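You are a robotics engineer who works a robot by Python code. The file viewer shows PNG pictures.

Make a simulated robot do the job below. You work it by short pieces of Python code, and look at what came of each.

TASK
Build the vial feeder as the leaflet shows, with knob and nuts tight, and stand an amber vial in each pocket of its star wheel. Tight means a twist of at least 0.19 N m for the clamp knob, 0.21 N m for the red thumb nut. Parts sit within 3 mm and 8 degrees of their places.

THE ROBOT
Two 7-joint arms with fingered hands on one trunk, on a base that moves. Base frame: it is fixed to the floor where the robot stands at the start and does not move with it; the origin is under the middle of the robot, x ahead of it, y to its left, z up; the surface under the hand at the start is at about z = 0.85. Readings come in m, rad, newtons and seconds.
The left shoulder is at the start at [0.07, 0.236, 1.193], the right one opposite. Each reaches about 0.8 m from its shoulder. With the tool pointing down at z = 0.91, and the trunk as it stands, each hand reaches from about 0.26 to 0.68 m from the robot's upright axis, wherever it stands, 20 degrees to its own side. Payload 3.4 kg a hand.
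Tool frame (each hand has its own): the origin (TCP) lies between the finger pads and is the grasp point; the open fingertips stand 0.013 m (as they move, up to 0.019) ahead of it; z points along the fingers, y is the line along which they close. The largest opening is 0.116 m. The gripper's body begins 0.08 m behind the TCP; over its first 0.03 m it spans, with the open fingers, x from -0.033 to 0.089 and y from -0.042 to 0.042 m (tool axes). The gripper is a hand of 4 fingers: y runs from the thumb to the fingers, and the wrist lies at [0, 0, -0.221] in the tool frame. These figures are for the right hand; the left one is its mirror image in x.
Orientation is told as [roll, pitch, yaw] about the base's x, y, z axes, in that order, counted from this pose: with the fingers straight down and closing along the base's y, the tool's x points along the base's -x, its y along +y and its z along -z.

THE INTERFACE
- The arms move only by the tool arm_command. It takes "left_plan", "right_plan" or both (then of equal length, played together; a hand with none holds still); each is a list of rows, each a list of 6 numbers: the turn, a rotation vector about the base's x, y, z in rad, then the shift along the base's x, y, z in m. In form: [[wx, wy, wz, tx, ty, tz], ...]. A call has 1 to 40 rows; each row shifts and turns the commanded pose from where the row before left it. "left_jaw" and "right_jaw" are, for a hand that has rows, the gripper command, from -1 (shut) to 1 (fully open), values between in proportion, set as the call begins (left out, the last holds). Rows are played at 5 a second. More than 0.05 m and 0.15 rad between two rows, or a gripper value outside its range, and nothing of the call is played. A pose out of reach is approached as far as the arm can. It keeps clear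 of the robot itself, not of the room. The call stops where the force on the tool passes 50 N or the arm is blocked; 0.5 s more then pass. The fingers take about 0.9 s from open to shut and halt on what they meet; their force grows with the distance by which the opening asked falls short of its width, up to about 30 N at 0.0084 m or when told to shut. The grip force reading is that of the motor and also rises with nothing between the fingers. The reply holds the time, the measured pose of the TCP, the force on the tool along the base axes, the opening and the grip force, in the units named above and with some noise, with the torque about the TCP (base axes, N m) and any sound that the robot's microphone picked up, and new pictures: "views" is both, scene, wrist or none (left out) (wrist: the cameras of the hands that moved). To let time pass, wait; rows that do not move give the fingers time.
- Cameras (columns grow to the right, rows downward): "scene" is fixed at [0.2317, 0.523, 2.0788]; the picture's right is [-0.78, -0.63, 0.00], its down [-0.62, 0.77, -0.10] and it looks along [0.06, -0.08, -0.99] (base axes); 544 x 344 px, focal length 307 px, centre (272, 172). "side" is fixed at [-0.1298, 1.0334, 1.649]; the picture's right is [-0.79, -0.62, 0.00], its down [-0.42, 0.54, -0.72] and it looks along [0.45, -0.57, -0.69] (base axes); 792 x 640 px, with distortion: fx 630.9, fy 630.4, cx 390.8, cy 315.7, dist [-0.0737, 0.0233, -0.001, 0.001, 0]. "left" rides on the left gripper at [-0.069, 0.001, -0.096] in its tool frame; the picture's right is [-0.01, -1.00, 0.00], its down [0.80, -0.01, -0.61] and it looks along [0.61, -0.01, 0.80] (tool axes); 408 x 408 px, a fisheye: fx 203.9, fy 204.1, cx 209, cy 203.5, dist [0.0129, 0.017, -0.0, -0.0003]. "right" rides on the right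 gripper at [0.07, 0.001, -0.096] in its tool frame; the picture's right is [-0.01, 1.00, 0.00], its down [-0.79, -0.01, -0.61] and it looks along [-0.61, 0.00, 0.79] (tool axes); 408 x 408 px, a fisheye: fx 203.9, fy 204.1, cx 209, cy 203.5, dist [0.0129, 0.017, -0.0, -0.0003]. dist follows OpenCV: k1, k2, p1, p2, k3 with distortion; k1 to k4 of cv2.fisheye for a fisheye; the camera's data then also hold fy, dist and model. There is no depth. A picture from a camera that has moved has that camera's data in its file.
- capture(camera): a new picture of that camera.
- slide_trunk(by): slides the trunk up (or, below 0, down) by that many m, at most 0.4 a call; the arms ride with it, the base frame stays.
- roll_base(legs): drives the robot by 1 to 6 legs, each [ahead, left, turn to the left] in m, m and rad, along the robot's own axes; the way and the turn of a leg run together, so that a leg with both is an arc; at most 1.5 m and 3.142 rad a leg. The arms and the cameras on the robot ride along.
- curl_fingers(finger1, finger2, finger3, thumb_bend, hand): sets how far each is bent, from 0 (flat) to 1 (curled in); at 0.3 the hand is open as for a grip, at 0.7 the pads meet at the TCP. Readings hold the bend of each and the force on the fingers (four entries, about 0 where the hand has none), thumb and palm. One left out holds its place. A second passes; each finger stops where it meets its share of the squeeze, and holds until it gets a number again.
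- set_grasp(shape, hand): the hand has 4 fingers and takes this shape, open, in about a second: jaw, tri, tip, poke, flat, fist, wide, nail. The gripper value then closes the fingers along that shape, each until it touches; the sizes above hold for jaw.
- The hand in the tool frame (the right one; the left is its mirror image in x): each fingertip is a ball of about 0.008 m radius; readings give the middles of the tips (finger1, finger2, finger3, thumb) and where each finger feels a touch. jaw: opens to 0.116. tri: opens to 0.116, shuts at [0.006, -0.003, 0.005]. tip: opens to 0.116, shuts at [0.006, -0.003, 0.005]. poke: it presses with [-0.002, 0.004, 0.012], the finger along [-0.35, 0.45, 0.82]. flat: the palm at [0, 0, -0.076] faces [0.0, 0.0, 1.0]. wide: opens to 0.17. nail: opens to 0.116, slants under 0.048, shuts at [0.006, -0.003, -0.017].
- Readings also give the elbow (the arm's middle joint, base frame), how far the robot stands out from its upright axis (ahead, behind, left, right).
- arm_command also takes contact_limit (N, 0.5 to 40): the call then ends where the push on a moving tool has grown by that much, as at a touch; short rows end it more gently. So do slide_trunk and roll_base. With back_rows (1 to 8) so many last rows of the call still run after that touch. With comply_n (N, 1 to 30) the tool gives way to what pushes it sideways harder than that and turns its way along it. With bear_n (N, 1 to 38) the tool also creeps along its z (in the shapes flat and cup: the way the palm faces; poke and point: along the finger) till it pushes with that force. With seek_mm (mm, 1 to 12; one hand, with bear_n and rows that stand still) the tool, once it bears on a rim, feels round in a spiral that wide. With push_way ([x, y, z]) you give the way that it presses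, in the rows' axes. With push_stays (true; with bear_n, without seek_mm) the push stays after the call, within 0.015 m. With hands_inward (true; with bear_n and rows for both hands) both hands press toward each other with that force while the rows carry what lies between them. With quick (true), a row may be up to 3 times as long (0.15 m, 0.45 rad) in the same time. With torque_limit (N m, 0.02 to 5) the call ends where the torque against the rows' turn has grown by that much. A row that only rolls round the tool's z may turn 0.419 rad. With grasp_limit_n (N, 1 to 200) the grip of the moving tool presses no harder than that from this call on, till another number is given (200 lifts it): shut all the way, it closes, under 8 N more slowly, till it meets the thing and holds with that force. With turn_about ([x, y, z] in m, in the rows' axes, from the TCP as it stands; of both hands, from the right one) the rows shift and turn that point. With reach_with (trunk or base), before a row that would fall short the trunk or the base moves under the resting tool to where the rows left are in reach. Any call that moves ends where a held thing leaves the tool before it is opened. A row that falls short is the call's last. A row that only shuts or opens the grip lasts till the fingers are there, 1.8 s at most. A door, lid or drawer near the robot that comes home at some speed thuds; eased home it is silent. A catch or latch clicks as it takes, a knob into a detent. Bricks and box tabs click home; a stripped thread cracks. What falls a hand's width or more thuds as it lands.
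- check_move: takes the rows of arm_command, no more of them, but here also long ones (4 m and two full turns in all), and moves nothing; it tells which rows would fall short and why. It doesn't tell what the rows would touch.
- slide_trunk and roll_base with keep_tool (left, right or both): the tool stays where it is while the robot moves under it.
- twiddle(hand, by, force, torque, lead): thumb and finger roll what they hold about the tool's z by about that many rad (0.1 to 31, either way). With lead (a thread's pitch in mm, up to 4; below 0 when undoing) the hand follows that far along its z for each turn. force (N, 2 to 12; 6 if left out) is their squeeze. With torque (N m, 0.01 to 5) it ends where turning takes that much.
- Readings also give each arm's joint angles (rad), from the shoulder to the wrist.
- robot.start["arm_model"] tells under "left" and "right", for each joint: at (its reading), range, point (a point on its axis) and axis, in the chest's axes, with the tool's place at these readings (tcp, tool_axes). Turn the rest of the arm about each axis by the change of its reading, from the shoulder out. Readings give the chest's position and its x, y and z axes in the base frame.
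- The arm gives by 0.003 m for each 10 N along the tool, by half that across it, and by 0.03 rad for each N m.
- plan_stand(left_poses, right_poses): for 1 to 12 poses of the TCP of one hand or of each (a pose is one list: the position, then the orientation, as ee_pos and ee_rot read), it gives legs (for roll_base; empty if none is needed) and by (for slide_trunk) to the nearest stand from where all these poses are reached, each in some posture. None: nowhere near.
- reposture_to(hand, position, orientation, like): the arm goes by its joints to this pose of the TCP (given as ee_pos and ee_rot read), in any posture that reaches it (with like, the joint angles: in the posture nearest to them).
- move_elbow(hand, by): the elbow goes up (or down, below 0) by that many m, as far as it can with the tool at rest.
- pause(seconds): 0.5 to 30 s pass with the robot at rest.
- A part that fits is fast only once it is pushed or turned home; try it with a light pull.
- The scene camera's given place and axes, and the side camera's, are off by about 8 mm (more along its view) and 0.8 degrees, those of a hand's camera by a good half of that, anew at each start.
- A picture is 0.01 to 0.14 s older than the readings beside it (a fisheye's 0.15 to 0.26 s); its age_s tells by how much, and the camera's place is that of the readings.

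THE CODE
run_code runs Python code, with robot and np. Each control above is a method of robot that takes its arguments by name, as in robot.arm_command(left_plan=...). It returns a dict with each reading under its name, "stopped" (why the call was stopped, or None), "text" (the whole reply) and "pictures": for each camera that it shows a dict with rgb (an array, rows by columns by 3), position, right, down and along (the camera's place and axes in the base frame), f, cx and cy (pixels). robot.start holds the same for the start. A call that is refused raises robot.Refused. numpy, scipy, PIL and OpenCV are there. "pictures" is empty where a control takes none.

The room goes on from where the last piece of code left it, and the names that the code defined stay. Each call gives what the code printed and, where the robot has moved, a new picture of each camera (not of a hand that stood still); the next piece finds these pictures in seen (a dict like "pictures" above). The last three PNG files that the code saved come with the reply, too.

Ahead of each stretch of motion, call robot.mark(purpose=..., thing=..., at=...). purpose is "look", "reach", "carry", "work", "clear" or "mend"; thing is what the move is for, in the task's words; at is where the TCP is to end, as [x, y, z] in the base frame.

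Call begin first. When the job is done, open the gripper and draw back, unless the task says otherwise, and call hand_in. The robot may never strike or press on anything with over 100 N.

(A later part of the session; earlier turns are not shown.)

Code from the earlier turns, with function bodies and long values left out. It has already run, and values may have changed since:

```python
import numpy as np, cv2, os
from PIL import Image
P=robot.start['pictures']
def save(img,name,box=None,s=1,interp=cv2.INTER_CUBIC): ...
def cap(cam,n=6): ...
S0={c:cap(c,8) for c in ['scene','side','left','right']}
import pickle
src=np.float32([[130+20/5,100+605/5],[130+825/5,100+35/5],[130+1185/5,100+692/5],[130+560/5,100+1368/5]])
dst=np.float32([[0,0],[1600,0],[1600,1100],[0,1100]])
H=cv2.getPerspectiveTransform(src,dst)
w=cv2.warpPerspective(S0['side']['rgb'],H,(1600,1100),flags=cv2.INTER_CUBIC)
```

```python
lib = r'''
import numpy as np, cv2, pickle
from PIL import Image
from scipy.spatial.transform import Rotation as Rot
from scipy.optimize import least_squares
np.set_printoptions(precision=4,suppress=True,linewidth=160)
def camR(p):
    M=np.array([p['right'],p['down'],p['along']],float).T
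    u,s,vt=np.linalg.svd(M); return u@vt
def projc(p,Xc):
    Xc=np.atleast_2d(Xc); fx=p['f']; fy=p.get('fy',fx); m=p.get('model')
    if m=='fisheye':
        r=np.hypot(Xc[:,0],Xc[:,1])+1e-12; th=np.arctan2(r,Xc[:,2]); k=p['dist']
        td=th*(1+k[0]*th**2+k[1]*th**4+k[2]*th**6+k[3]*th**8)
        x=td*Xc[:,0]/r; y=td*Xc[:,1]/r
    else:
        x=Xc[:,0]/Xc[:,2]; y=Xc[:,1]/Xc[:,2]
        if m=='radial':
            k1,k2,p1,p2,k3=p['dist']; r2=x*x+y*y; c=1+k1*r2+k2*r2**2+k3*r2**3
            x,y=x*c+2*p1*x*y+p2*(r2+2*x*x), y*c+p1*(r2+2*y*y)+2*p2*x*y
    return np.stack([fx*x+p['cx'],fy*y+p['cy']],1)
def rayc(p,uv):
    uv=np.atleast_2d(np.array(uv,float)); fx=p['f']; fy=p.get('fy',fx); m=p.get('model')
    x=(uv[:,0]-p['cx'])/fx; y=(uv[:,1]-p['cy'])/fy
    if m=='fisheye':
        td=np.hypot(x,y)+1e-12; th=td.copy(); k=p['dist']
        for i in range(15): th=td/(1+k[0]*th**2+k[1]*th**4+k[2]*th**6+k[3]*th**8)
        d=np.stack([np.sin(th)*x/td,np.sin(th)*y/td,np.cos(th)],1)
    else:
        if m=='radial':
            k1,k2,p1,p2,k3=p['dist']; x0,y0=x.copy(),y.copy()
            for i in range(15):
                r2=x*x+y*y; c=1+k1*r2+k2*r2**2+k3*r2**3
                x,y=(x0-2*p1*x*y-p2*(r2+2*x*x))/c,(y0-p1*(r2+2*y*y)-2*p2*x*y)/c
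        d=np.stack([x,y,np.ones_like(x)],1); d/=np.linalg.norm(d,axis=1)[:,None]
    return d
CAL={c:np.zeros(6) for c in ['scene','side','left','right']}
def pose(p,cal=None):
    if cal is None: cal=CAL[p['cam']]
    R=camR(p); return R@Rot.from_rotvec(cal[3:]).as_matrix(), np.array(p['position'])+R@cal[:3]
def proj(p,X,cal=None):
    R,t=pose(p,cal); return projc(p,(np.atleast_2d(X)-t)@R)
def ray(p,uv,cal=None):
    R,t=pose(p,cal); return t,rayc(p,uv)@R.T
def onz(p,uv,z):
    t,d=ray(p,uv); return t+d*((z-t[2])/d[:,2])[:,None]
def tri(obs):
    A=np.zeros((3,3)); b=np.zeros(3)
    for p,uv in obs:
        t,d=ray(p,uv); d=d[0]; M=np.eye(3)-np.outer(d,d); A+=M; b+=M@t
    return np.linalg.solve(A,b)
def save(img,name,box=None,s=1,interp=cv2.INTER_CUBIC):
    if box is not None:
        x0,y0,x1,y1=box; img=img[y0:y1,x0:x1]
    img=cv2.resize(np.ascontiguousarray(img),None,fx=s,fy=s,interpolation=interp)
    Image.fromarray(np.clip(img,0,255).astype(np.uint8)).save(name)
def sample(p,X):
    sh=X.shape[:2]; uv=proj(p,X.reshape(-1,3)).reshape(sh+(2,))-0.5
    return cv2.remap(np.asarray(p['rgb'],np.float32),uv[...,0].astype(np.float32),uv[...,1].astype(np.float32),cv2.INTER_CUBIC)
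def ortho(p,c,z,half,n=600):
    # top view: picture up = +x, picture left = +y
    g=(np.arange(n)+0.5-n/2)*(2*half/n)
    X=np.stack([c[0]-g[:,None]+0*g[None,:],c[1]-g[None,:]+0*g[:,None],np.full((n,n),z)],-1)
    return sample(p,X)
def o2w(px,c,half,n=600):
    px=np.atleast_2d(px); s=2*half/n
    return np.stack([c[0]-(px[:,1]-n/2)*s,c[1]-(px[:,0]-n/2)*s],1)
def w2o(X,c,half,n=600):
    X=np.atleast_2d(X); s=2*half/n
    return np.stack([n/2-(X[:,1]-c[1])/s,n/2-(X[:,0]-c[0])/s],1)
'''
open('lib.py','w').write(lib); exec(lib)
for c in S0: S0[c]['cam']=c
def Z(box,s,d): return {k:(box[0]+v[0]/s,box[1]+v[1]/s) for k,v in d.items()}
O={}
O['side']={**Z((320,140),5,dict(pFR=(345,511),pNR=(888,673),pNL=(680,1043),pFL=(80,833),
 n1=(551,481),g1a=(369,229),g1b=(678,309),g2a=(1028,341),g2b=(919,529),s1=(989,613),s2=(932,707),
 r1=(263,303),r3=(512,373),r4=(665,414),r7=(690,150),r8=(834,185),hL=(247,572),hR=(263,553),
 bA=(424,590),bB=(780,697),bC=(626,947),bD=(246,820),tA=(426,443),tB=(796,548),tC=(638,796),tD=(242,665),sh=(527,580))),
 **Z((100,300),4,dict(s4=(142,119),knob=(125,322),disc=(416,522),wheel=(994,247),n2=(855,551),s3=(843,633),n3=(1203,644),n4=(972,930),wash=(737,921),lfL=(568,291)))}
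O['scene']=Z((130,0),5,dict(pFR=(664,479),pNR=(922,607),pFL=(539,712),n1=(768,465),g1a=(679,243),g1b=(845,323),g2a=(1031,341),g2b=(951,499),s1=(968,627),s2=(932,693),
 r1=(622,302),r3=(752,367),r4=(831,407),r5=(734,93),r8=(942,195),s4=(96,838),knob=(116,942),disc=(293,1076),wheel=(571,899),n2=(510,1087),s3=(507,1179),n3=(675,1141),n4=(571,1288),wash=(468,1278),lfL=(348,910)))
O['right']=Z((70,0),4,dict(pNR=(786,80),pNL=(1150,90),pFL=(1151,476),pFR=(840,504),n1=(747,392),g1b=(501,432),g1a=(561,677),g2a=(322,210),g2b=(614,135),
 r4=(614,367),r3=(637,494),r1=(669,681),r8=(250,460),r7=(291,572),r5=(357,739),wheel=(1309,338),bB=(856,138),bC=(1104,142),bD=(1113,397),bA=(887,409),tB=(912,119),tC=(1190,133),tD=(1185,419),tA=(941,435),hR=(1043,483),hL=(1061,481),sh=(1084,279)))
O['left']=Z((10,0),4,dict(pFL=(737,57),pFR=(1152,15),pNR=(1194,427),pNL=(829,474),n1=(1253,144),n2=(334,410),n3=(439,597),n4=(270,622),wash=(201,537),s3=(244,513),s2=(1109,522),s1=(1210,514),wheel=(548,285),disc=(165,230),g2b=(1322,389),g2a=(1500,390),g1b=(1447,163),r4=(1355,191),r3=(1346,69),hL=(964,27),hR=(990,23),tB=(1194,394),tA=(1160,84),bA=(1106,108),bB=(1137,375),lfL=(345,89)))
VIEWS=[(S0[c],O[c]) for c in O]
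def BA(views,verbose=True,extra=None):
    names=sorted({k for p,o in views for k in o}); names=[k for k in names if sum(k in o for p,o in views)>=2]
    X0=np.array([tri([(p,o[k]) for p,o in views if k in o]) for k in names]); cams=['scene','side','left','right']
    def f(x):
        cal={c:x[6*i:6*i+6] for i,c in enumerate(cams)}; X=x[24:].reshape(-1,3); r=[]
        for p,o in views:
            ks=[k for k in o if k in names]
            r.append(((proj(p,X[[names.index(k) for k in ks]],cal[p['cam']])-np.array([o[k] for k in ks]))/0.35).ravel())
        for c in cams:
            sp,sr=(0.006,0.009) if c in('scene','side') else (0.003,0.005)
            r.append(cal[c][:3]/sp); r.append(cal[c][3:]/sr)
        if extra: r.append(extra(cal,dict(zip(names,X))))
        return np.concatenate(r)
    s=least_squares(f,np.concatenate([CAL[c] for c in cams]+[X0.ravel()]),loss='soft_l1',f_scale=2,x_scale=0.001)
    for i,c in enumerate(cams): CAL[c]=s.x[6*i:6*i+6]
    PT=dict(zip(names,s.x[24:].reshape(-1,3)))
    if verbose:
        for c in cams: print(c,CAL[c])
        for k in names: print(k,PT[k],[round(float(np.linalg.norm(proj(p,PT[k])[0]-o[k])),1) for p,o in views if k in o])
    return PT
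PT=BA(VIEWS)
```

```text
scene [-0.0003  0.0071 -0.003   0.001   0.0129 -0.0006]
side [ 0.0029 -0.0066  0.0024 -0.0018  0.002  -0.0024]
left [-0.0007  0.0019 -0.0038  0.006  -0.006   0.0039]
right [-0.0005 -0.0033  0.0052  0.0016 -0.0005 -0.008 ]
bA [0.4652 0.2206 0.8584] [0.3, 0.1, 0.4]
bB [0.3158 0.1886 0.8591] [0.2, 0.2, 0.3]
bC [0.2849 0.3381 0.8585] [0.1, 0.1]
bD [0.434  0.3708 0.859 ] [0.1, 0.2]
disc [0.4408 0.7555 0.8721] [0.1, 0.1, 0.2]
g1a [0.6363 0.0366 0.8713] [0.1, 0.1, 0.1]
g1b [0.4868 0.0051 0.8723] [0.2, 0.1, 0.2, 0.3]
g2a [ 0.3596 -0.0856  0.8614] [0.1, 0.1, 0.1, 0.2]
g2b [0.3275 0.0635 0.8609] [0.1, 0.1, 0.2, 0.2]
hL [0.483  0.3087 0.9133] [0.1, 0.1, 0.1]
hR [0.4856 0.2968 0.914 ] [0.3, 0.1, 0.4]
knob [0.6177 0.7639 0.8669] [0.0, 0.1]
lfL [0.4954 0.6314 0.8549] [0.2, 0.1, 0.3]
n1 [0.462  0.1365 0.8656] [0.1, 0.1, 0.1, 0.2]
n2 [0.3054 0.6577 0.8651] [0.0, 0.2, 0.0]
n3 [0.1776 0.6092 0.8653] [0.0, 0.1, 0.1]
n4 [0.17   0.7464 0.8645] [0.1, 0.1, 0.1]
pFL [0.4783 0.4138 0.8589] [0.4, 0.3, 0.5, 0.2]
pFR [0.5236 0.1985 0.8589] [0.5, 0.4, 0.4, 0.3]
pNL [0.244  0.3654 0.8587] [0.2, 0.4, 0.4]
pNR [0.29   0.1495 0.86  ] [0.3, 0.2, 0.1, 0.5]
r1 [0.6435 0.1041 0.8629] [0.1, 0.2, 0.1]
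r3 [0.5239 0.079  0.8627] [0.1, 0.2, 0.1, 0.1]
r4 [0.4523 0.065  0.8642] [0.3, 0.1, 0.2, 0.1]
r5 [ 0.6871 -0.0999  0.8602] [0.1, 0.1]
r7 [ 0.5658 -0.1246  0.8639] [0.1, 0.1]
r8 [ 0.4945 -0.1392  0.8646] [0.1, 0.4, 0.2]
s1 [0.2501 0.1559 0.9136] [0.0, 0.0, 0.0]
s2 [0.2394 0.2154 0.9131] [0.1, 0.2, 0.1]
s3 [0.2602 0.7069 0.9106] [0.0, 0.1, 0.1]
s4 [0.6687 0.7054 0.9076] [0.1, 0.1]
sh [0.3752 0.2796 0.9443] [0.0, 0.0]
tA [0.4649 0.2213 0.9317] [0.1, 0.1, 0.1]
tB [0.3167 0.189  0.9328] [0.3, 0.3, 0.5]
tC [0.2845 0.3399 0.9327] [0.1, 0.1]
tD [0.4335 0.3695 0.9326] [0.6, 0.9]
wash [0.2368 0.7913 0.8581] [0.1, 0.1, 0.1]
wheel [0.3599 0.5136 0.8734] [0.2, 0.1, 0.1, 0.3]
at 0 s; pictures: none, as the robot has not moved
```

```python
GROUPS=[['n1','n2','n3','n4'],['s1','s2','s3','s4'],['pFL','pFR','pNL','pNR','bA','bB','bC','bD'],['tA','tB','tC','tD'],['r1','r3','r4','r5','r7','r8'],['g1a','g1b'],['g2a','g2b'],['hL','hR']]
def extra(cal,X):
    r=[]
    for g in GROUPS:
        z=np.array([X[k][2] for k in g]); r+=list((z-z.mean())/0.0003)
    for a in 'ABCD': r+=list((X['t'+a][:2]-X['b'+a][:2])/0.0004)
    return np.array(r)
PT=BA(VIEWS,extra=extra)
for a,b in [('bA','bB'),('bB','bC'),('bC','bD'),('bD','bA'),('g1a','g1b'),('g2a','g2b'),('hL','hR'),('pFL','pFR'),('pFL','pNL')]:
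    d=PT[a]-PT[b]; print(a,b,np.linalg.norm(d[:2]).round(4),np.degrees(np.arctan2(d[1],d[0])).round(1))
def tile(ims,nc):
    h,w=ims[0].shape[:2]; nr=(len(ims)+nc-1)//nc; o=np.zeros((nr*h,nc*w,3),np.float32)
    for i,im in enumerate(ims): o[(i//nc)*h:(i//nc+1)*h,(i%nc)*w:(i%nc+1)*w]=im
    return o
def grid(im,half,step=0.01):
    im=np.ascontiguousarray(im).copy(); n=im.shape[0]; k=int(half/step)
    for i in range(-k,k+1):
        for j in range(-k,k+1):
            x=int(n/2+i*step*n/2/half); y=int(n/2+j*step*n/2/half)
            cv2.circle(im,(x,y),2 if (i==0 and j==0) else 1,(0,255,0),-1)
    return im
ims=[grid(ortho(S0['side'],PT[k],PT[k][2],0.03,400),0.03) for k in ['wash','disc','wheel','knob','n2','s3','s2','hL','sh']]
save(tile(ims,3),'a.png')
save(grid(ortho(S0['scene'],(0.42,0.35),0.858,0.55,1400),0.55,0.05),'b.png')
```

```text
scene [ 0.      0.0068 -0.0035  0.0004  0.0112  0.0005]
side [ 0.004  -0.0066  0.0021 -0.002  -0.0005  0.0018]
left [-0.0004  0.0018 -0.0041  0.008  -0.0092  0.0026]
right [ 0.     -0.0034  0.0058  0.0005  0.0004 -0.0066]
bA [0.4658 0.2221 0.8587] [0.2, 0.4, 0.3]
bB [0.317  0.1901 0.8587] [0.2, 0.2, 0.3]
bC [0.2856 0.3403 0.8587] [0.1, 0.5]
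bD [0.4351 0.3714 0.8588] [0.2, 0.4]
disc [0.4422 0.7567 0.8735] [0.1, 0.1, 0.2]
g1a [0.6369 0.0377 0.8714] [0.1, 0.1, 0.1]
g1b [0.4877 0.0062 0.8714] [0.2, 0.1, 0.2, 0.3]
g2a [ 0.3603 -0.0847  0.8597] [0.1, 0.1, 0.1, 0.2]
g2b [0.3283 0.0648 0.8597] [0.0, 0.2, 0.2, 0.2]
hL [0.4838 0.3097 0.9137] [0.1, 0.2, 0.1]
hR [0.4867 0.2977 0.9138] [0.3, 0.1, 0.4]
knob [0.6188 0.765  0.8693] [0.0, 0.0]
lfL [0.4968 0.6327 0.8561] [0.2, 0.1, 0.3]
n1 [0.4629 0.1378 0.8655] [0.0, 0.1, 0.2, 0.2]
n2 [0.3068 0.6592 0.8655] [0.1, 0.2, 0.1]
n3 [0.1788 0.6108 0.8655] [0.0, 0.1, 0.0]
n4 [0.1713 0.7481 0.8655] [0.1, 0.0, 0.2]
pFL [0.4797 0.4149 0.8588] [0.2, 0.3, 0.6, 0.2]
pFR [0.5246 0.1996 0.8587] [0.4, 0.4, 0.4, 0.3]
pNL [0.245  0.3669 0.8587] [0.3, 0.3, 0.5]
pNR [0.2909 0.1508 0.8588] [0.2, 0.2, 0.2, 0.5]
r1 [0.6443 0.1052 0.863 ] [0.1, 0.2, 0.1]
r3 [0.5245 0.0804 0.8629] [0.2, 0.2, 0.1, 0.1]
r4 [0.4533 0.0659 0.863 ] [0.3, 0.1, 0.2, 0.1]
r5 [ 0.6861 -0.0977  0.863 ] [0.2, 0.1]
r7 [ 0.5666 -0.1236  0.863 ] [0.0, 0.0]
r8 [ 0.4954 -0.1386  0.863 ] [0.2, 0.4, 0.1]
s1 [0.251  0.1565 0.9116] [0.2, 0.1, 0.1]
s2 [0.2403 0.2163 0.9116] [0.1, 0.2, 0.2]
s3 [0.2614 0.7083 0.9116] [0.1, 0.1, 0.1]
s4 [0.6683 0.7068 0.9115] [0.2, 0.3]
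sh [0.376  0.2807 0.944 ] [0.0, 0.0]
tA [0.4657 0.2222 0.932 ] [0.2, 0.1, 0.2]
tB [0.3172 0.1901 0.9321] [0.3, 0.5, 0.5]
tC [0.2856 0.3406 0.9321] [0.2, 0.3]
tD [0.4349 0.3711 0.9321] [0.5, 1.1]
wash [0.2383 0.7929 0.8592] [0.1, 0.1, 0.1]
wheel [0.3612 0.5149 0.8737] [0.2, 0.1, 0.1, 0.3]
bA bB 0.1523 12.2
bB bC 0.1535 -78.2
bC bD 0.1526 -168.3
bD bA 0.1524 101.6
g1a g1b 0.1525 11.9
g2a g2b 0.1528 -77.9
hL hR 0.0123 103.3
pFL pFR 0.2199 101.8
pFL pNL 0.2395 11.6
at 0 s; pictures: a.png, b.png
```

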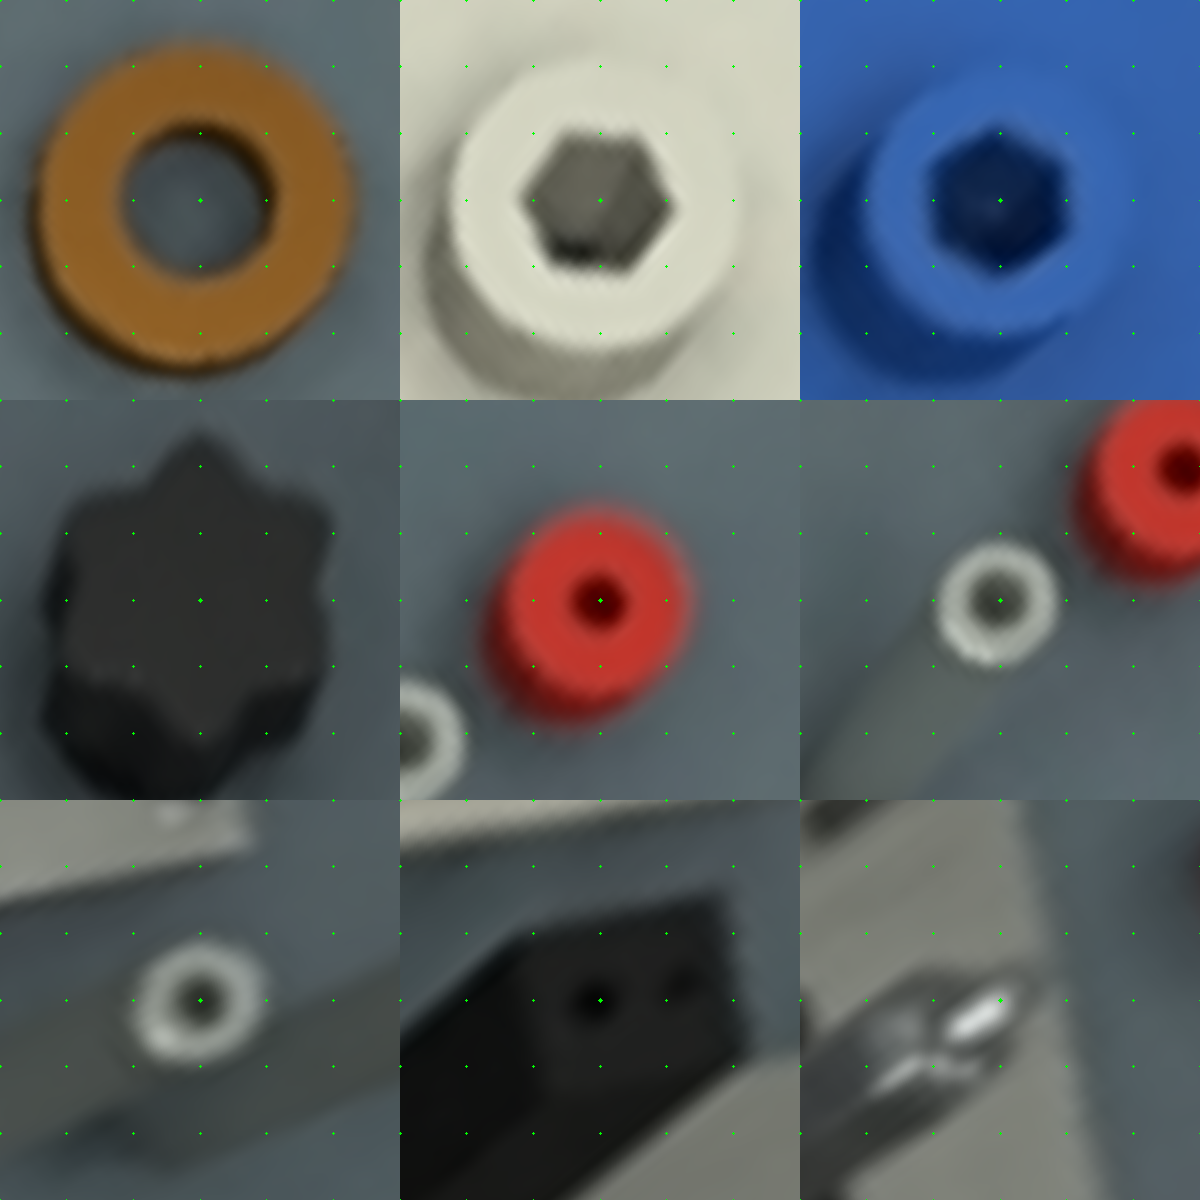

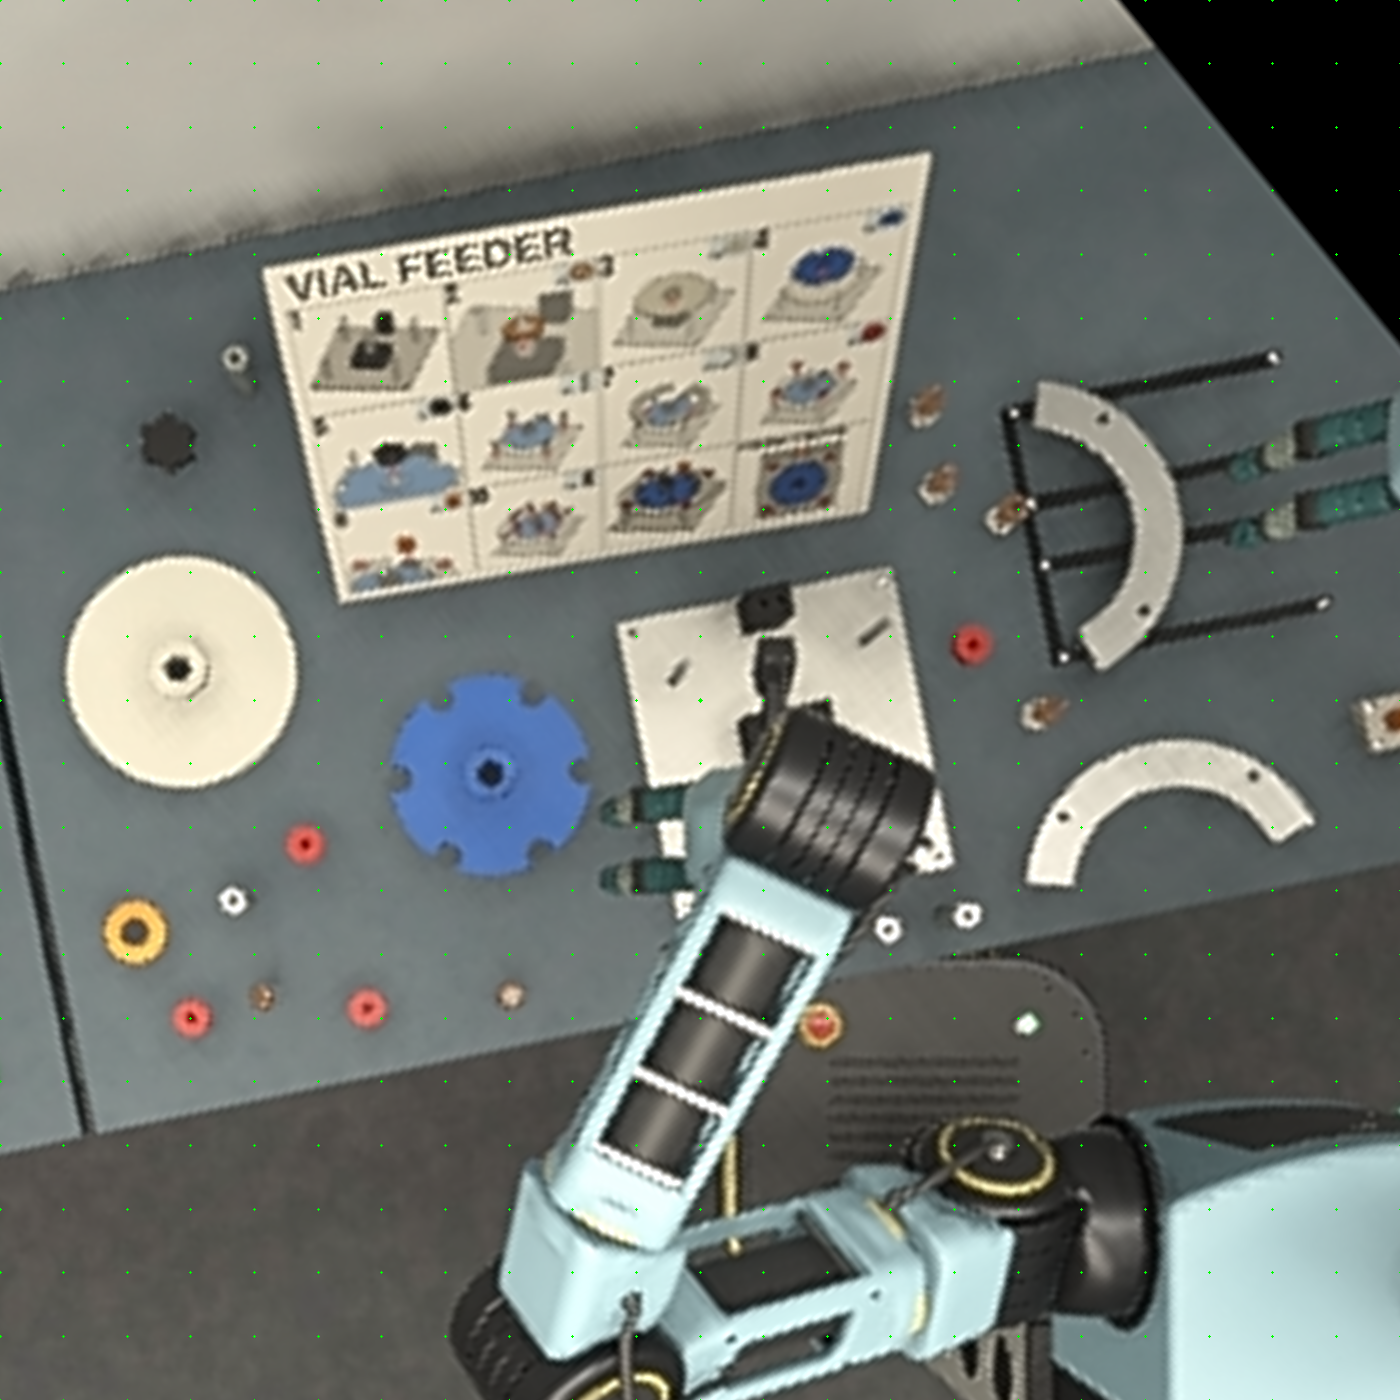

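```python
save(S0['side']['rgb'],'a.png',(470,0,792,620),2.5)
save(S0['scene']['rgb'],'b.png',(290,0,544,280),5)
TH=np.radians(11.8); U=np.array([np.cos(TH),np.sin(TH),0]); V=np.array([-np.sin(TH),np.cos(TH),0])
def uv(X): X=np.array(X); return np.array([X[:2]@U[:2],X[:2]@V[:2]]+list(X[2:]))
def xy(u,v,z=0): return U*u+V*v+np.array([0,0,z])
sd,sc=S0['side'],S0['scene']
for nm,a,b in [('TL',(130+20/5,100+605/5),(130+48/5,765/5)),('TR',(130+825/5,100+35/5),(130+383/5,213/5)),('BR',(130+1185/5,100+692/5),(130+607/5,462/5)),('BL',(100+568/4,300+291/4),(130+348/5,910/5)),('estop',(528,475),(130+966/5,803/5))]:
    X=tri([(sd,a),(sc,b)]); print(nm,X,uv(X))
print('foot',uv(onz(sd,(100+234/4,300+138/4),0.856)[0]))
print('edge',[uv(onz(sd,p,0.855)[0]) for p in [(100+1155/4,300+1080/4),(100+1480/4,300+440/4),(320+1220/5,140+410/5)]])
for k in PT: print(k,uv(PT[k]))
def P6(X,yaw=0): return list(map(float,X))+[0,0,float(yaw)]
r=robot.plan_stand(left_poses=[P6(PT[k],TH) for k in ['wash','disc','wheel','knob','s4','sh']]); print(r['text'])
r=robot.plan_stand(left_poses=[P6(PT[k],TH) for k in ['wash','disc','wheel','sh']]); print(r['text'])
```

```text
TL [0.6456 0.6586 1.116 ] [0.7667 0.5127 1.116 ]
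TR [0.7167 0.2442 1.1179] [0.7515 0.0925 1.1179]
BR [0.5684 0.2172 0.8582] [0.6008 0.0964 0.8582]
BL [0.4963 0.6331 0.8571] [0.6152 0.5182 0.8571]
estop [0.1348 0.121  0.2526] [0.1567 0.0909 0.2526]
foot [0.8056 0.5104 0.856 ]
edge [array([0.2447, 0.7126, 0.855 ]), array([0.2452, 0.4212, 0.855 ]), array([ 0.2454, -0.1502,  0.855 ])]
bA [0.5014 0.1222 0.8587]
bB [0.3491 0.1212 0.8587]
bC [0.3492 0.2747 0.8587]
bD [0.5018 0.2746 0.8588]
disc [0.5876 0.6503 0.8735]
g1a [ 0.6312 -0.0933  0.8714]
g1b [ 0.4786 -0.0937  0.8714]
g2a [ 0.3354 -0.1565  0.8597]
g2b [ 0.3346 -0.0037  0.8597]
hL [0.5369 0.2042 0.9137]
hR [0.5373 0.1919 0.9138]
knob [0.7622 0.6223 0.8693]
lfL [0.6157 0.5177 0.8561]
n1 [0.4812 0.0402 0.8655]
n2 [0.4352 0.5825 0.8655]
n3 [0.3    0.5614 0.8655]
n4 [0.3207 0.6972 0.8655]
pFL [0.5544 0.3081 0.8588]
pFR [0.5543 0.0881 0.8587]
pNL [0.3149 0.309  0.8587]
pNR [0.3156 0.0882 0.8588]
r1 [ 0.6521 -0.0288  0.863 ]
r3 [ 0.5299 -0.0286  0.8629]
r4 [ 0.4572 -0.0281  0.863 ]
r5 [ 0.6516 -0.236   0.863 ]
r7 [ 0.5293 -0.2369  0.863 ]
r8 [ 0.4566 -0.2369  0.863 ]
s1 [0.2777 0.1019 0.9116]
s2 [0.2794 0.1626 0.9116]
s3 [0.4007 0.6399 0.9116]
s4 [0.7988 0.5552 0.9115]
sh [0.4254 0.1978 0.944 ]
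tA [0.5013 0.1223 0.932 ]
tB [0.3494 0.1212 0.9321]
tC [0.3492 0.275  0.9321]
tD [0.5016 0.2743 0.9321]
wash [0.3954 0.7274 0.8592]
wheel [0.4588 0.4301 0.8737]
legs: [[0.15, 0.45, 0.0]]
by: 0.1
legs: [[0.075, 0.225, 0.0]]
by: 0.0
at 0 s; pictures: scene, side, a.png, b.png
```

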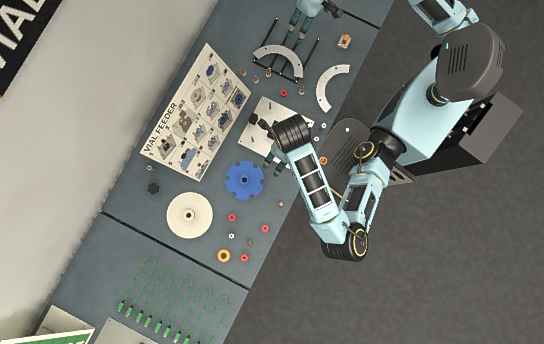

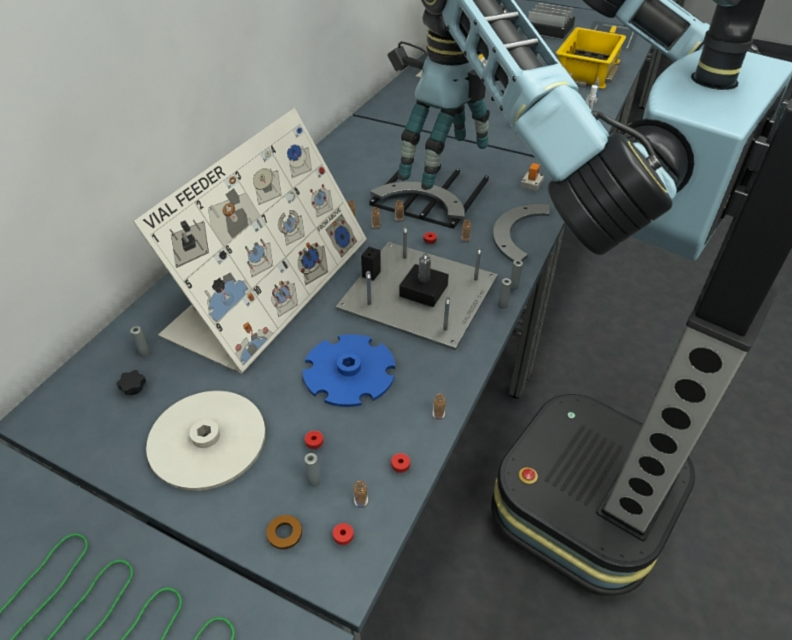

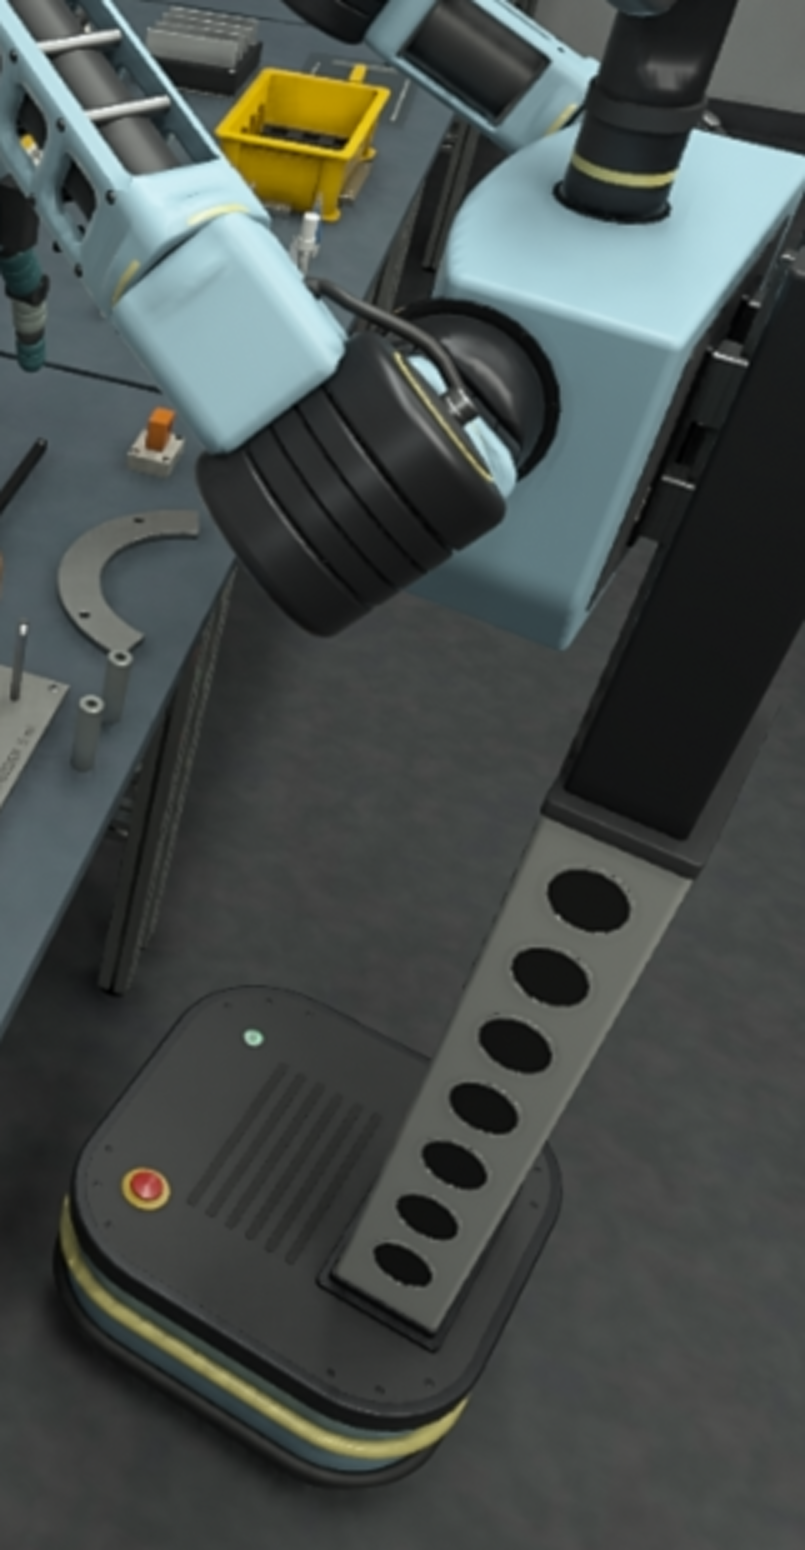

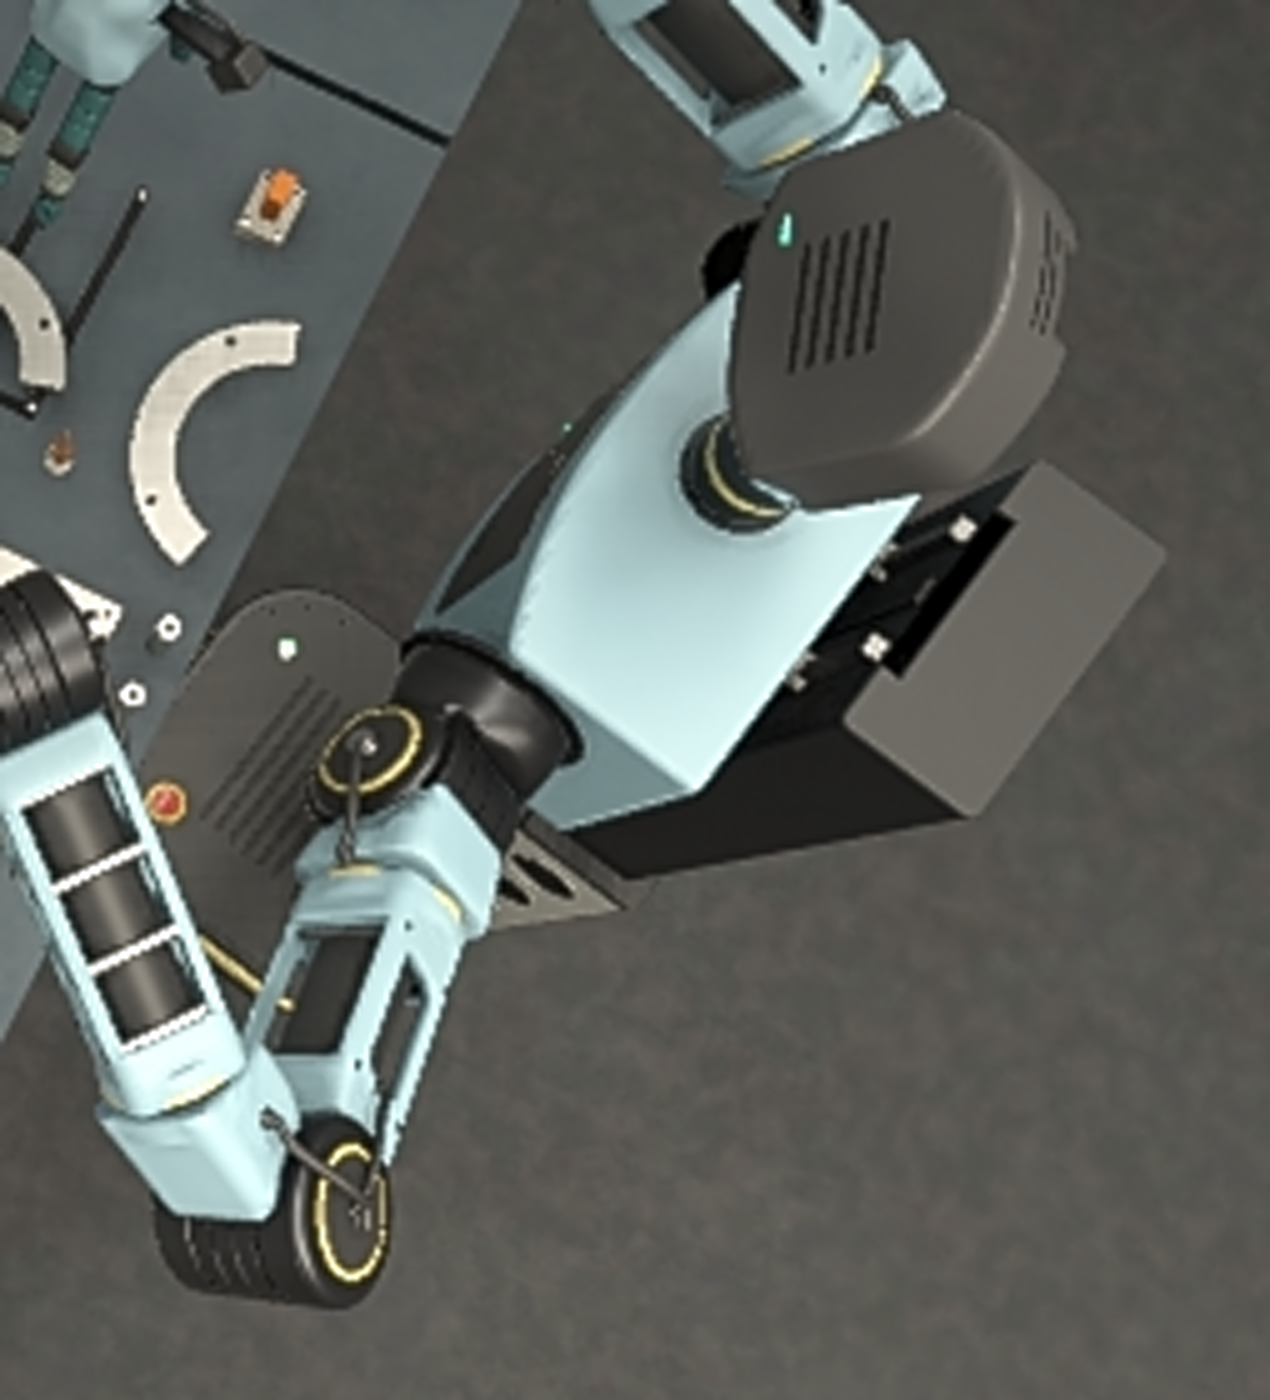

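```python
print('trunk top corner',tri([(sd,(740,138)),(sc,(429,158.6))]),'bottom',tri([(sd,(696.8,259.2)),(sc,(402,165.6))]))
print('col rear',tri([(sd,(470+700/2.5,875/2.5)),(sc,(290+628/5,908/5))]))
print('leg',uv(onz(sd,(470+112/2.5,990/2.5),0)[0]))
print('base front',[onz(sd,(470+a/2.5,b/2.5),0.235)[0] for a,b in [(110,1100),(160,1035),(250,1375),(520,1280),(330,1280)]])
lib2=r'''
AM=None
def fk(h,q,full=False):
    m=AM[h]; R=np.eye(3); t=np.zeros(3); pts=[]; axs=[]
    for i in range(7):
        p=np.array(m['point'][i]); a=np.array(m['axis'][i]); a=a/np.linalg.norm(a)
        pts.append(R@p+t); axs.append(R@a)
        Ri=Rot.from_rotvec(a*(q[i]-m['at'][i])).as_matrix()
        t=t+R@(p-Ri@p); R=R@Ri
    P=R@np.array(m['tcp'])+t; Rt=R@np.array(m['tool_axes']).T
    return (P,Rt,np.array(pts),np.array(axs)) if full else (P,Rt)
R0=np.diag([-1.,1,-1])
def Rrpy(r): return Rot.from_euler('xyz',r).as_matrix()@R0
def Ryaw(y): return Rot.from_euler('z',y).as_matrix()@R0
def rpyR(R): return Rot.from_matrix(R@R0).as_euler('xyz')
def ik(h,P,R,chest,q0,it=80,w=0.02):
    # chest=(x,y,z,heading)
    C=Rot.from_euler('z',chest[3]).as_matrix(); P=C.T@(np.array(P)-np.array(chest[:3])); R=C.T@R
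    rg=np.array(AM[h]['range']); q=np.array(q0,float); mid=rg.mean(1); hw=(rg[:,1]-rg[:,0])/2
    for i in range(it):
        p,r,pts,ax=fk(h,q,True)
        e=np.r_[P-p,0.3*Rot.from_matrix(R@r.T).as_rotvec()]
        J=np.vstack([np.cross(ax,p-pts).T,0.3*ax.T])
        Ji=J.T@np.linalg.inv(J@J.T+1e-4*np.eye(6))
        g=-((q-mid)/hw)**5*w*5
        dq=Ji@e+(np.eye(7)-Ji@J)@g
        dq*=min(1,0.25/(np.abs(dq).max()+1e-9)); q=np.clip(q+dq,rg[:,0]+0.02,rg[:,1]-0.02)
    p,r,pts,ax=fk(h,q,True)
    return q,np.linalg.norm(P-p),np.linalg.norm(Rot.from_matrix(R@r.T).as_rotvec()),(C@pts.T).T+np.array(chest[:3])
'''
open('lib2.py','w').write(lib2); exec(lib2); AM=robot.start['arm_model']
m=AM['left']; pt=np.array(m['point']); print('upper',np.linalg.norm(pt[3]-pt[1]),'fore',np.linalg.norm(pt[5]-pt[3]))
for h in ['left','right']:
    print(h,fk(h,np.zeros(7),True))
# vials and sensor
for nm,a,b in [('v1',(320+730/5,140+495/5),(130+859/5,461/5)),('v2',(320+397/5,140+395/5),(130+692/5,373/5)),('v3',(320+279/5,140+429/5),(130+628/5,403/5)),('v5',(100+1355/4,300+457/4),(130+755/5,1020/5)),('v6',(100+1044/4,300+808/4),(130+601/5,1215/5))]:
    print(nm,uv(onz(sd,a,0.857)[0]),uv(onz(sc,b,0.857)[0]))
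print('v4',uv(onz(sc,(130+566/5,368/5),0.857)[0]))
X=tri([(sd,(320+1074/5,140+135/5)),(sc,(130+1082/5,186/5)),(S0['right'],(70+101/4,328/4))]); print('sensor top',X,uv(X))
```

```text
trunk top corner [-0.0324  0.1635  1.2661] bottom [-0.0397  0.1482  1.0587]
col rear [-0.1644  0.1038  0.8991]
leg [ 0.3046 -0.3537 -0.    ]
base front [array([0.2237, 0.0372, 0.235 ]), array([ 0.2238, -0.0741,  0.235 ]), array([-0.0423,  0.2308,  0.235 ]), array([-0.213 , -0.0229,  0.235 ]), array([-0.0601,  0.0921,  0.235 ])]
upper 0.27504479635143075 fore 0.3048751383763524
left (array([ 0.0692,  0.2354, -0.7979]), array([[ 0.0001,  1.    ,  0.0021],
       [ 1.    , -0.0001,  0.0016],
       [ 0.0016,  0.0021, -1.    ]]), array([[ 0.0676,  0.1672,  0.0005],
       [ 0.0676,  0.2341,  0.0006],
       [ 0.0677,  0.2342, -0.0815],
       [ 0.0968,  0.2345, -0.2729],
       [ 0.0683,  0.2347, -0.3701],
       [ 0.0687,  0.2351, -0.5765],
       [ 0.0689,  0.2352, -0.6315]]), array([[ 0.    , -1.    , -0.0016],
       [ 1.    , -0.    ,  0.002 ],
       [-0.002 , -0.0017,  1.    ],
       [-0.0001, -1.    , -0.0017],
       [-0.0021, -0.0017,  1.    ],
       [-0.    , -1.    , -0.0016],
       [-0.0021, -0.0016,  1.    ]]))
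right (array([ 0.0692, -0.2367, -0.7986]), array([[-0.0001,  1.    ,  0.002 ],
       [ 1.    ,  0.0001,  0.0018],
       [ 0.0018,  0.002 , -1.    ]]), array([[ 0.0676, -0.1711, -0.0001],
       [ 0.0676, -0.238 , -0.0002],
       [ 0.0678, -0.2379, -0.0823],
       [ 0.0969, -0.2376, -0.2736],
       [ 0.0684, -0.2375, -0.3707],
       [ 0.0688, -0.2371, -0.5772],
       [ 0.0689, -0.237 , -0.6322]]), array([[ 0.    , -1.    , -0.0016],
       [-1.    ,  0.    , -0.002 ],
       [ 0.002 ,  0.0016, -1.    ],
       [ 0.    , -1.    , -0.0016],
       [ 0.002 ,  0.0017, -1.    ],
       [ 0.    , -1.    , -0.0017],
       [ 0.002 ,  0.0018, -1.    ]]))
v1 [0.4143 0.0054 0.857 ] [0.4168 0.0003 0.857 ]
v2 [0.571  0.0016 0.857 ] [ 0.5736 -0.0038  0.857 ]
v3 [0.6056 0.0467 0.857 ] [0.6089 0.0434 0.857 ]
v5 [0.2859 0.4521 0.857 ] [0.2865 0.4487 0.857 ]
v6 [0.323 0.642 0.857] [0.3255 0.6388 0.857 ]
v4 [0.6684 0.0401 0.857 ]
sensor top [ 0.405  -0.1999  0.8947] [ 0.3556 -0.2785  0.8947]
at 0 s; pictures: none, as the robot has not moved
```

```python
def chest(u,v,hd,dz): X=xy(u,v); return (X[0],X[1],1.193+dz,TH+np.radians(hd))
def Rt(yaw,tilt=0):  # yaw in table frame (deg); tilt about tool y (deg)
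    return Ryaw(TH+np.radians(yaw))@Rot.from_euler('y',np.radians(tilt)).as_matrix()
qL=np.array(robot.start['left_joint angles']); qR=np.array(robot.start['right_joint angles'])
def test(ch,items):
    for h,nm,p,yaw,tilt in items:
        q,e,er,pts=ik(h,xy(*p),Rt(yaw,tilt),ch,qL if h=='left' else np.array([0.3,0.8,0,1.6,0,1,0]))
        print(h[0],nm,'err',round(e,3),round(er,3),'q',q.round(2),'elb',uv(pts[3]).round(2),'wr',uv(pts[5]).round(2))
items=[('left','wash',(0.395,0.727,0.865),0,0),('left','disc',(0.588,0.65,0.873),0,0),('left','wheel',(0.459,0.43,0.873),0,0),('left','knob',(0.762,0.622,0.873),0,0),
('left','s4',(0.799,0.555,0.905),90,-22),('left','s3',(0.4,0.64,0.905),0,0),('left','shaft',(0.425,0.198,0.89),-40,0),('left','shaft hi',(0.425,0.198,1.0),-40,0),('left','C',(0.349,0.275,0.91),-45,0),('left','D',(0.502,0.275,0.91),45,-22),
('right','s1',(0.278,0.102,0.905),0,0),('right','s2',(0.279,0.163,0.905),0,0),('right','A',(0.5,0.122,0.91),-45,0)]
for c in [(0.12,0.42,-35,0.05),(0.12,0.40,-30,0.08)]:
    print(c); test(chest(*c),items)
def vplane(p,c,half,n=600,zc=None):
    # picture on the vertical plane through c that faces the camera
    R,t=pose(p); d=np.array(c)-t; d[2]=0; d/=np.linalg.norm(d); r=np.array([d[1],-d[0],0])
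    g=(np.arange(n)+0.5-n/2)*(2*half/n)
    X=np.array(c)[None,None,:]+g[None,:,None]*r[None,None,:]-g[:,None,None]*np.array([0,0,1.])
    return sample(p,X)
def circ(im,p,box,s,c,r,col=(0,255,0),n=90,ph=0):
    a=ph+np.arange(n)*2*np.pi/n; X=np.stack([c[0]+r*np.cos(a),c[1]+r*np.sin(a),np.full(n,c[2])],1)
    q=(proj(p,X)-np.array(box[:2]))*s-0.5
    cv2.polylines(im,[np.round(q*16).astype(np.int32)],True,col,1,cv2.LINE_AA,4)
def crop(p,box,s,gain=1):
    x0,y0,x1,y1=box
    return np.clip(cv2.resize(np.ascontiguousarray(np.asarray(p['rgb'],np.float32)[y0:y1,x0:x1]),None,fx=s,fy=s,interpolation=cv2.INTER_CUBIC)*gain,0,255).astype(np.uint8)
box=(110,320,410,560); im=crop(sd,box,5)
d=PT['disc']; circ(im,sd,box,5,d,0.022); circ(im,sd,box,5,(d[0],d[1],0.8615),0.022,(255,0,0)); circ(im,sd,box,5,(d[0],d[1],0.8615),0.09,(255,0,0))
d=PT['wheel']; circ(im,sd,box,5,d,0.020); circ(im,sd,box,5,(d[0],d[1],0.8605),0.020,(255,0,0)); circ(im,sd,box,5,(d[0],d[1],0.8605),0.079,(255,0,0))
d=PT['wash']; circ(im,sd,box,5,d,0.024); circ(im,sd,box,5,(d[0],d[1],0.855),0.024,(255,0,0))
d=PT['s3']; circ(im,sd,box,5,(d[0],d[1],0.855),0.009,(255,0,0))
d=PT['n3']; circ(im,sd,box,5,(d[0],d[1],0.855),0.014,(255,0,0))
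save(im,'a.png')
X=tri([(sd,(320+570/5,140+787/5)),(S0['right'],(70+1078/4,209/4)),(S0['left'],(10+942/4,325/4))]); print('gearbox top corner',uv(X))
```

```text
(0.12, 0.42, -35, 0.05)
l wash err 0.008 0.014 q [ 0.68  2.35 -2.08  2.49 -2.4   0.43 -0.45] elb [0.33 0.82 1.37] wr [0.4  0.73 1.09]
l disc err 0.0 0.0 q [ 0.56  1.93 -1.31  2.15 -1.71  0.81 -0.63] elb [0.44 0.81 1.31] wr [0.59 0.65 1.09]
l wheel err 0.0 0.0 q [ 0.61  1.18 -1.23  2.44 -2.22  1.46  0.27] elb [0.52 0.73 1.14] wr [0.46 0.43 1.09]
l knob err 0.0 0.0 q [ 0.65  1.39 -0.97  1.4  -1.67  1.24 -0.98] elb [0.51 0.76 1.2 ] wr [0.76 0.62 1.09]
l s4 err 0.046 0.087 q [-1.13  2.47  0.28  1.15 -1.04  1.09  0.75] elb [0.58 0.59 1.31] wr [0.81 0.47 1.15]
l s3 err 0.195 0.385 q [ 0.51  2.55 -1.74  2.49 -2.29  0.57 -0.3 ] elb [0.32 0.78 1.43] wr [0.44 0.75 1.15]
l shaft err 0.175 0.442 q [-1.13  2.55  0.95  1.93 -1.51  0.92 -0.04] elb [0.57 0.55 1.33] wr [0.54 0.28 1.21]
l shaft hi err 0.106 0.324 q [-1.13  2.55  1.14  1.93 -1.31  1.15 -0.14] elb [0.57 0.55 1.34] wr [0.52 0.26 1.26]
l C err 0.129 0.391 q [-1.13  2.55  0.99  2.27 -1.68  0.97  0.23] elb [0.57 0.55 1.33] wr [0.44 0.31 1.2 ]
l D err 0.129 0.398 q [-1.13  2.55  0.92  1.93 -1.57  1.29  1.42] elb [0.57 0.55 1.33] wr [0.55 0.28 1.2 ]
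r s1 err 0.0 0.0 q [-1.08  2.47  0.61  2.34 -1.73  0.86  2.5 ] elb [ 0.12 -0.06  1.33] wr [0.28 0.1  1.13]
r s2 err 0.031 0.089 q [-1.13  2.55  0.76  2.39 -1.79  0.92  2.76] elb [ 0.14 -0.05  1.33] wr [0.28 0.15 1.14]
r A err 0.181 0.416 q [-1.13  2.55  0.94  1.6   1.85 -0.98 -0.2 ] elb [ 0.15 -0.05  1.33] wr [ 0.43 -0.02  1.23]
(0.12, 0.4, -30, 0.08)
l wash err 0.0 0.0 q [ 0.72  2.18 -2.06  2.4  -2.41  0.47 -0.44] elb [0.33 0.83 1.37] wr [0.4  0.73 1.09]
l disc err 0.0 0.0 q [ 0.5   1.76 -1.24  2.04 -1.77  0.84 -0.66] elb [0.43 0.81 1.3 ] wr [0.59 0.65 1.09]
l wheel err 0.0 0.0 q [ 0.61  1.11 -1.31  2.34 -2.28  1.42  0.18] elb [0.49 0.73 1.16] wr [0.46 0.43 1.09]
l knob err 0.0 0.0 q [ 0.73  1.21 -1.02  1.25 -1.75  1.25 -1.06] elb [0.5  0.74 1.2 ] wr [0.76 0.62 1.09]
l s4 err 0.11 0.207 q [-1.13  2.55  0.31  1.05 -1.    1.05  0.7 ] elb [0.56 0.59 1.35] wr [0.81 0.48 1.21]
l s3 err 0.097 0.198 q [ 0.61  2.18 -1.78  2.49 -2.43  0.71 -0.18] elb [0.35 0.82 1.38] wr [0.43 0.69 1.11]
l shaft err 0.21 0.512 q [-1.13  2.55  0.93  1.94 -1.6   0.87 -0.02] elb [0.56 0.57 1.36] wr [0.55 0.3  1.23]
l shaft hi err 0.134 0.387 q [-1.13  2.55  1.11  1.95 -1.37  1.08 -0.15] elb [0.55 0.57 1.37] wr [0.53 0.28 1.28]
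l C err 0.161 0.46 q [-1.13  2.55  0.94  2.28 -1.8   0.94  0.25] elb [0.56 0.57 1.36] wr [0.45 0.33 1.21]
l D err 0.165 0.478 q [-1.13  2.55  0.9   1.93 -1.65  1.24  1.44] elb [0.56 0.57 1.36] wr [0.56 0.3  1.22]
r s1 err 0.013 0.029 q [-1.13  2.46  0.55  2.38 -1.93  0.83  2.72] elb [ 0.16 -0.08  1.35] wr [0.28 0.1  1.13]
r s2 err 0.065 0.162 q [-1.13  2.55  0.7   2.42 -1.97  0.9   2.98] elb [ 0.18 -0.07  1.35] wr [0.29 0.14 1.16]
r A err 0.173 0.392 q [-1.13  2.55  0.87  1.66  1.8  -0.9  -0.09] elb [ 0.19 -0.07  1.36] wr [ 0.46 -0.    1.24]
gearbox top corner [0.3905 0.2345 0.8862]
at 0 s; pictures: a.png
```

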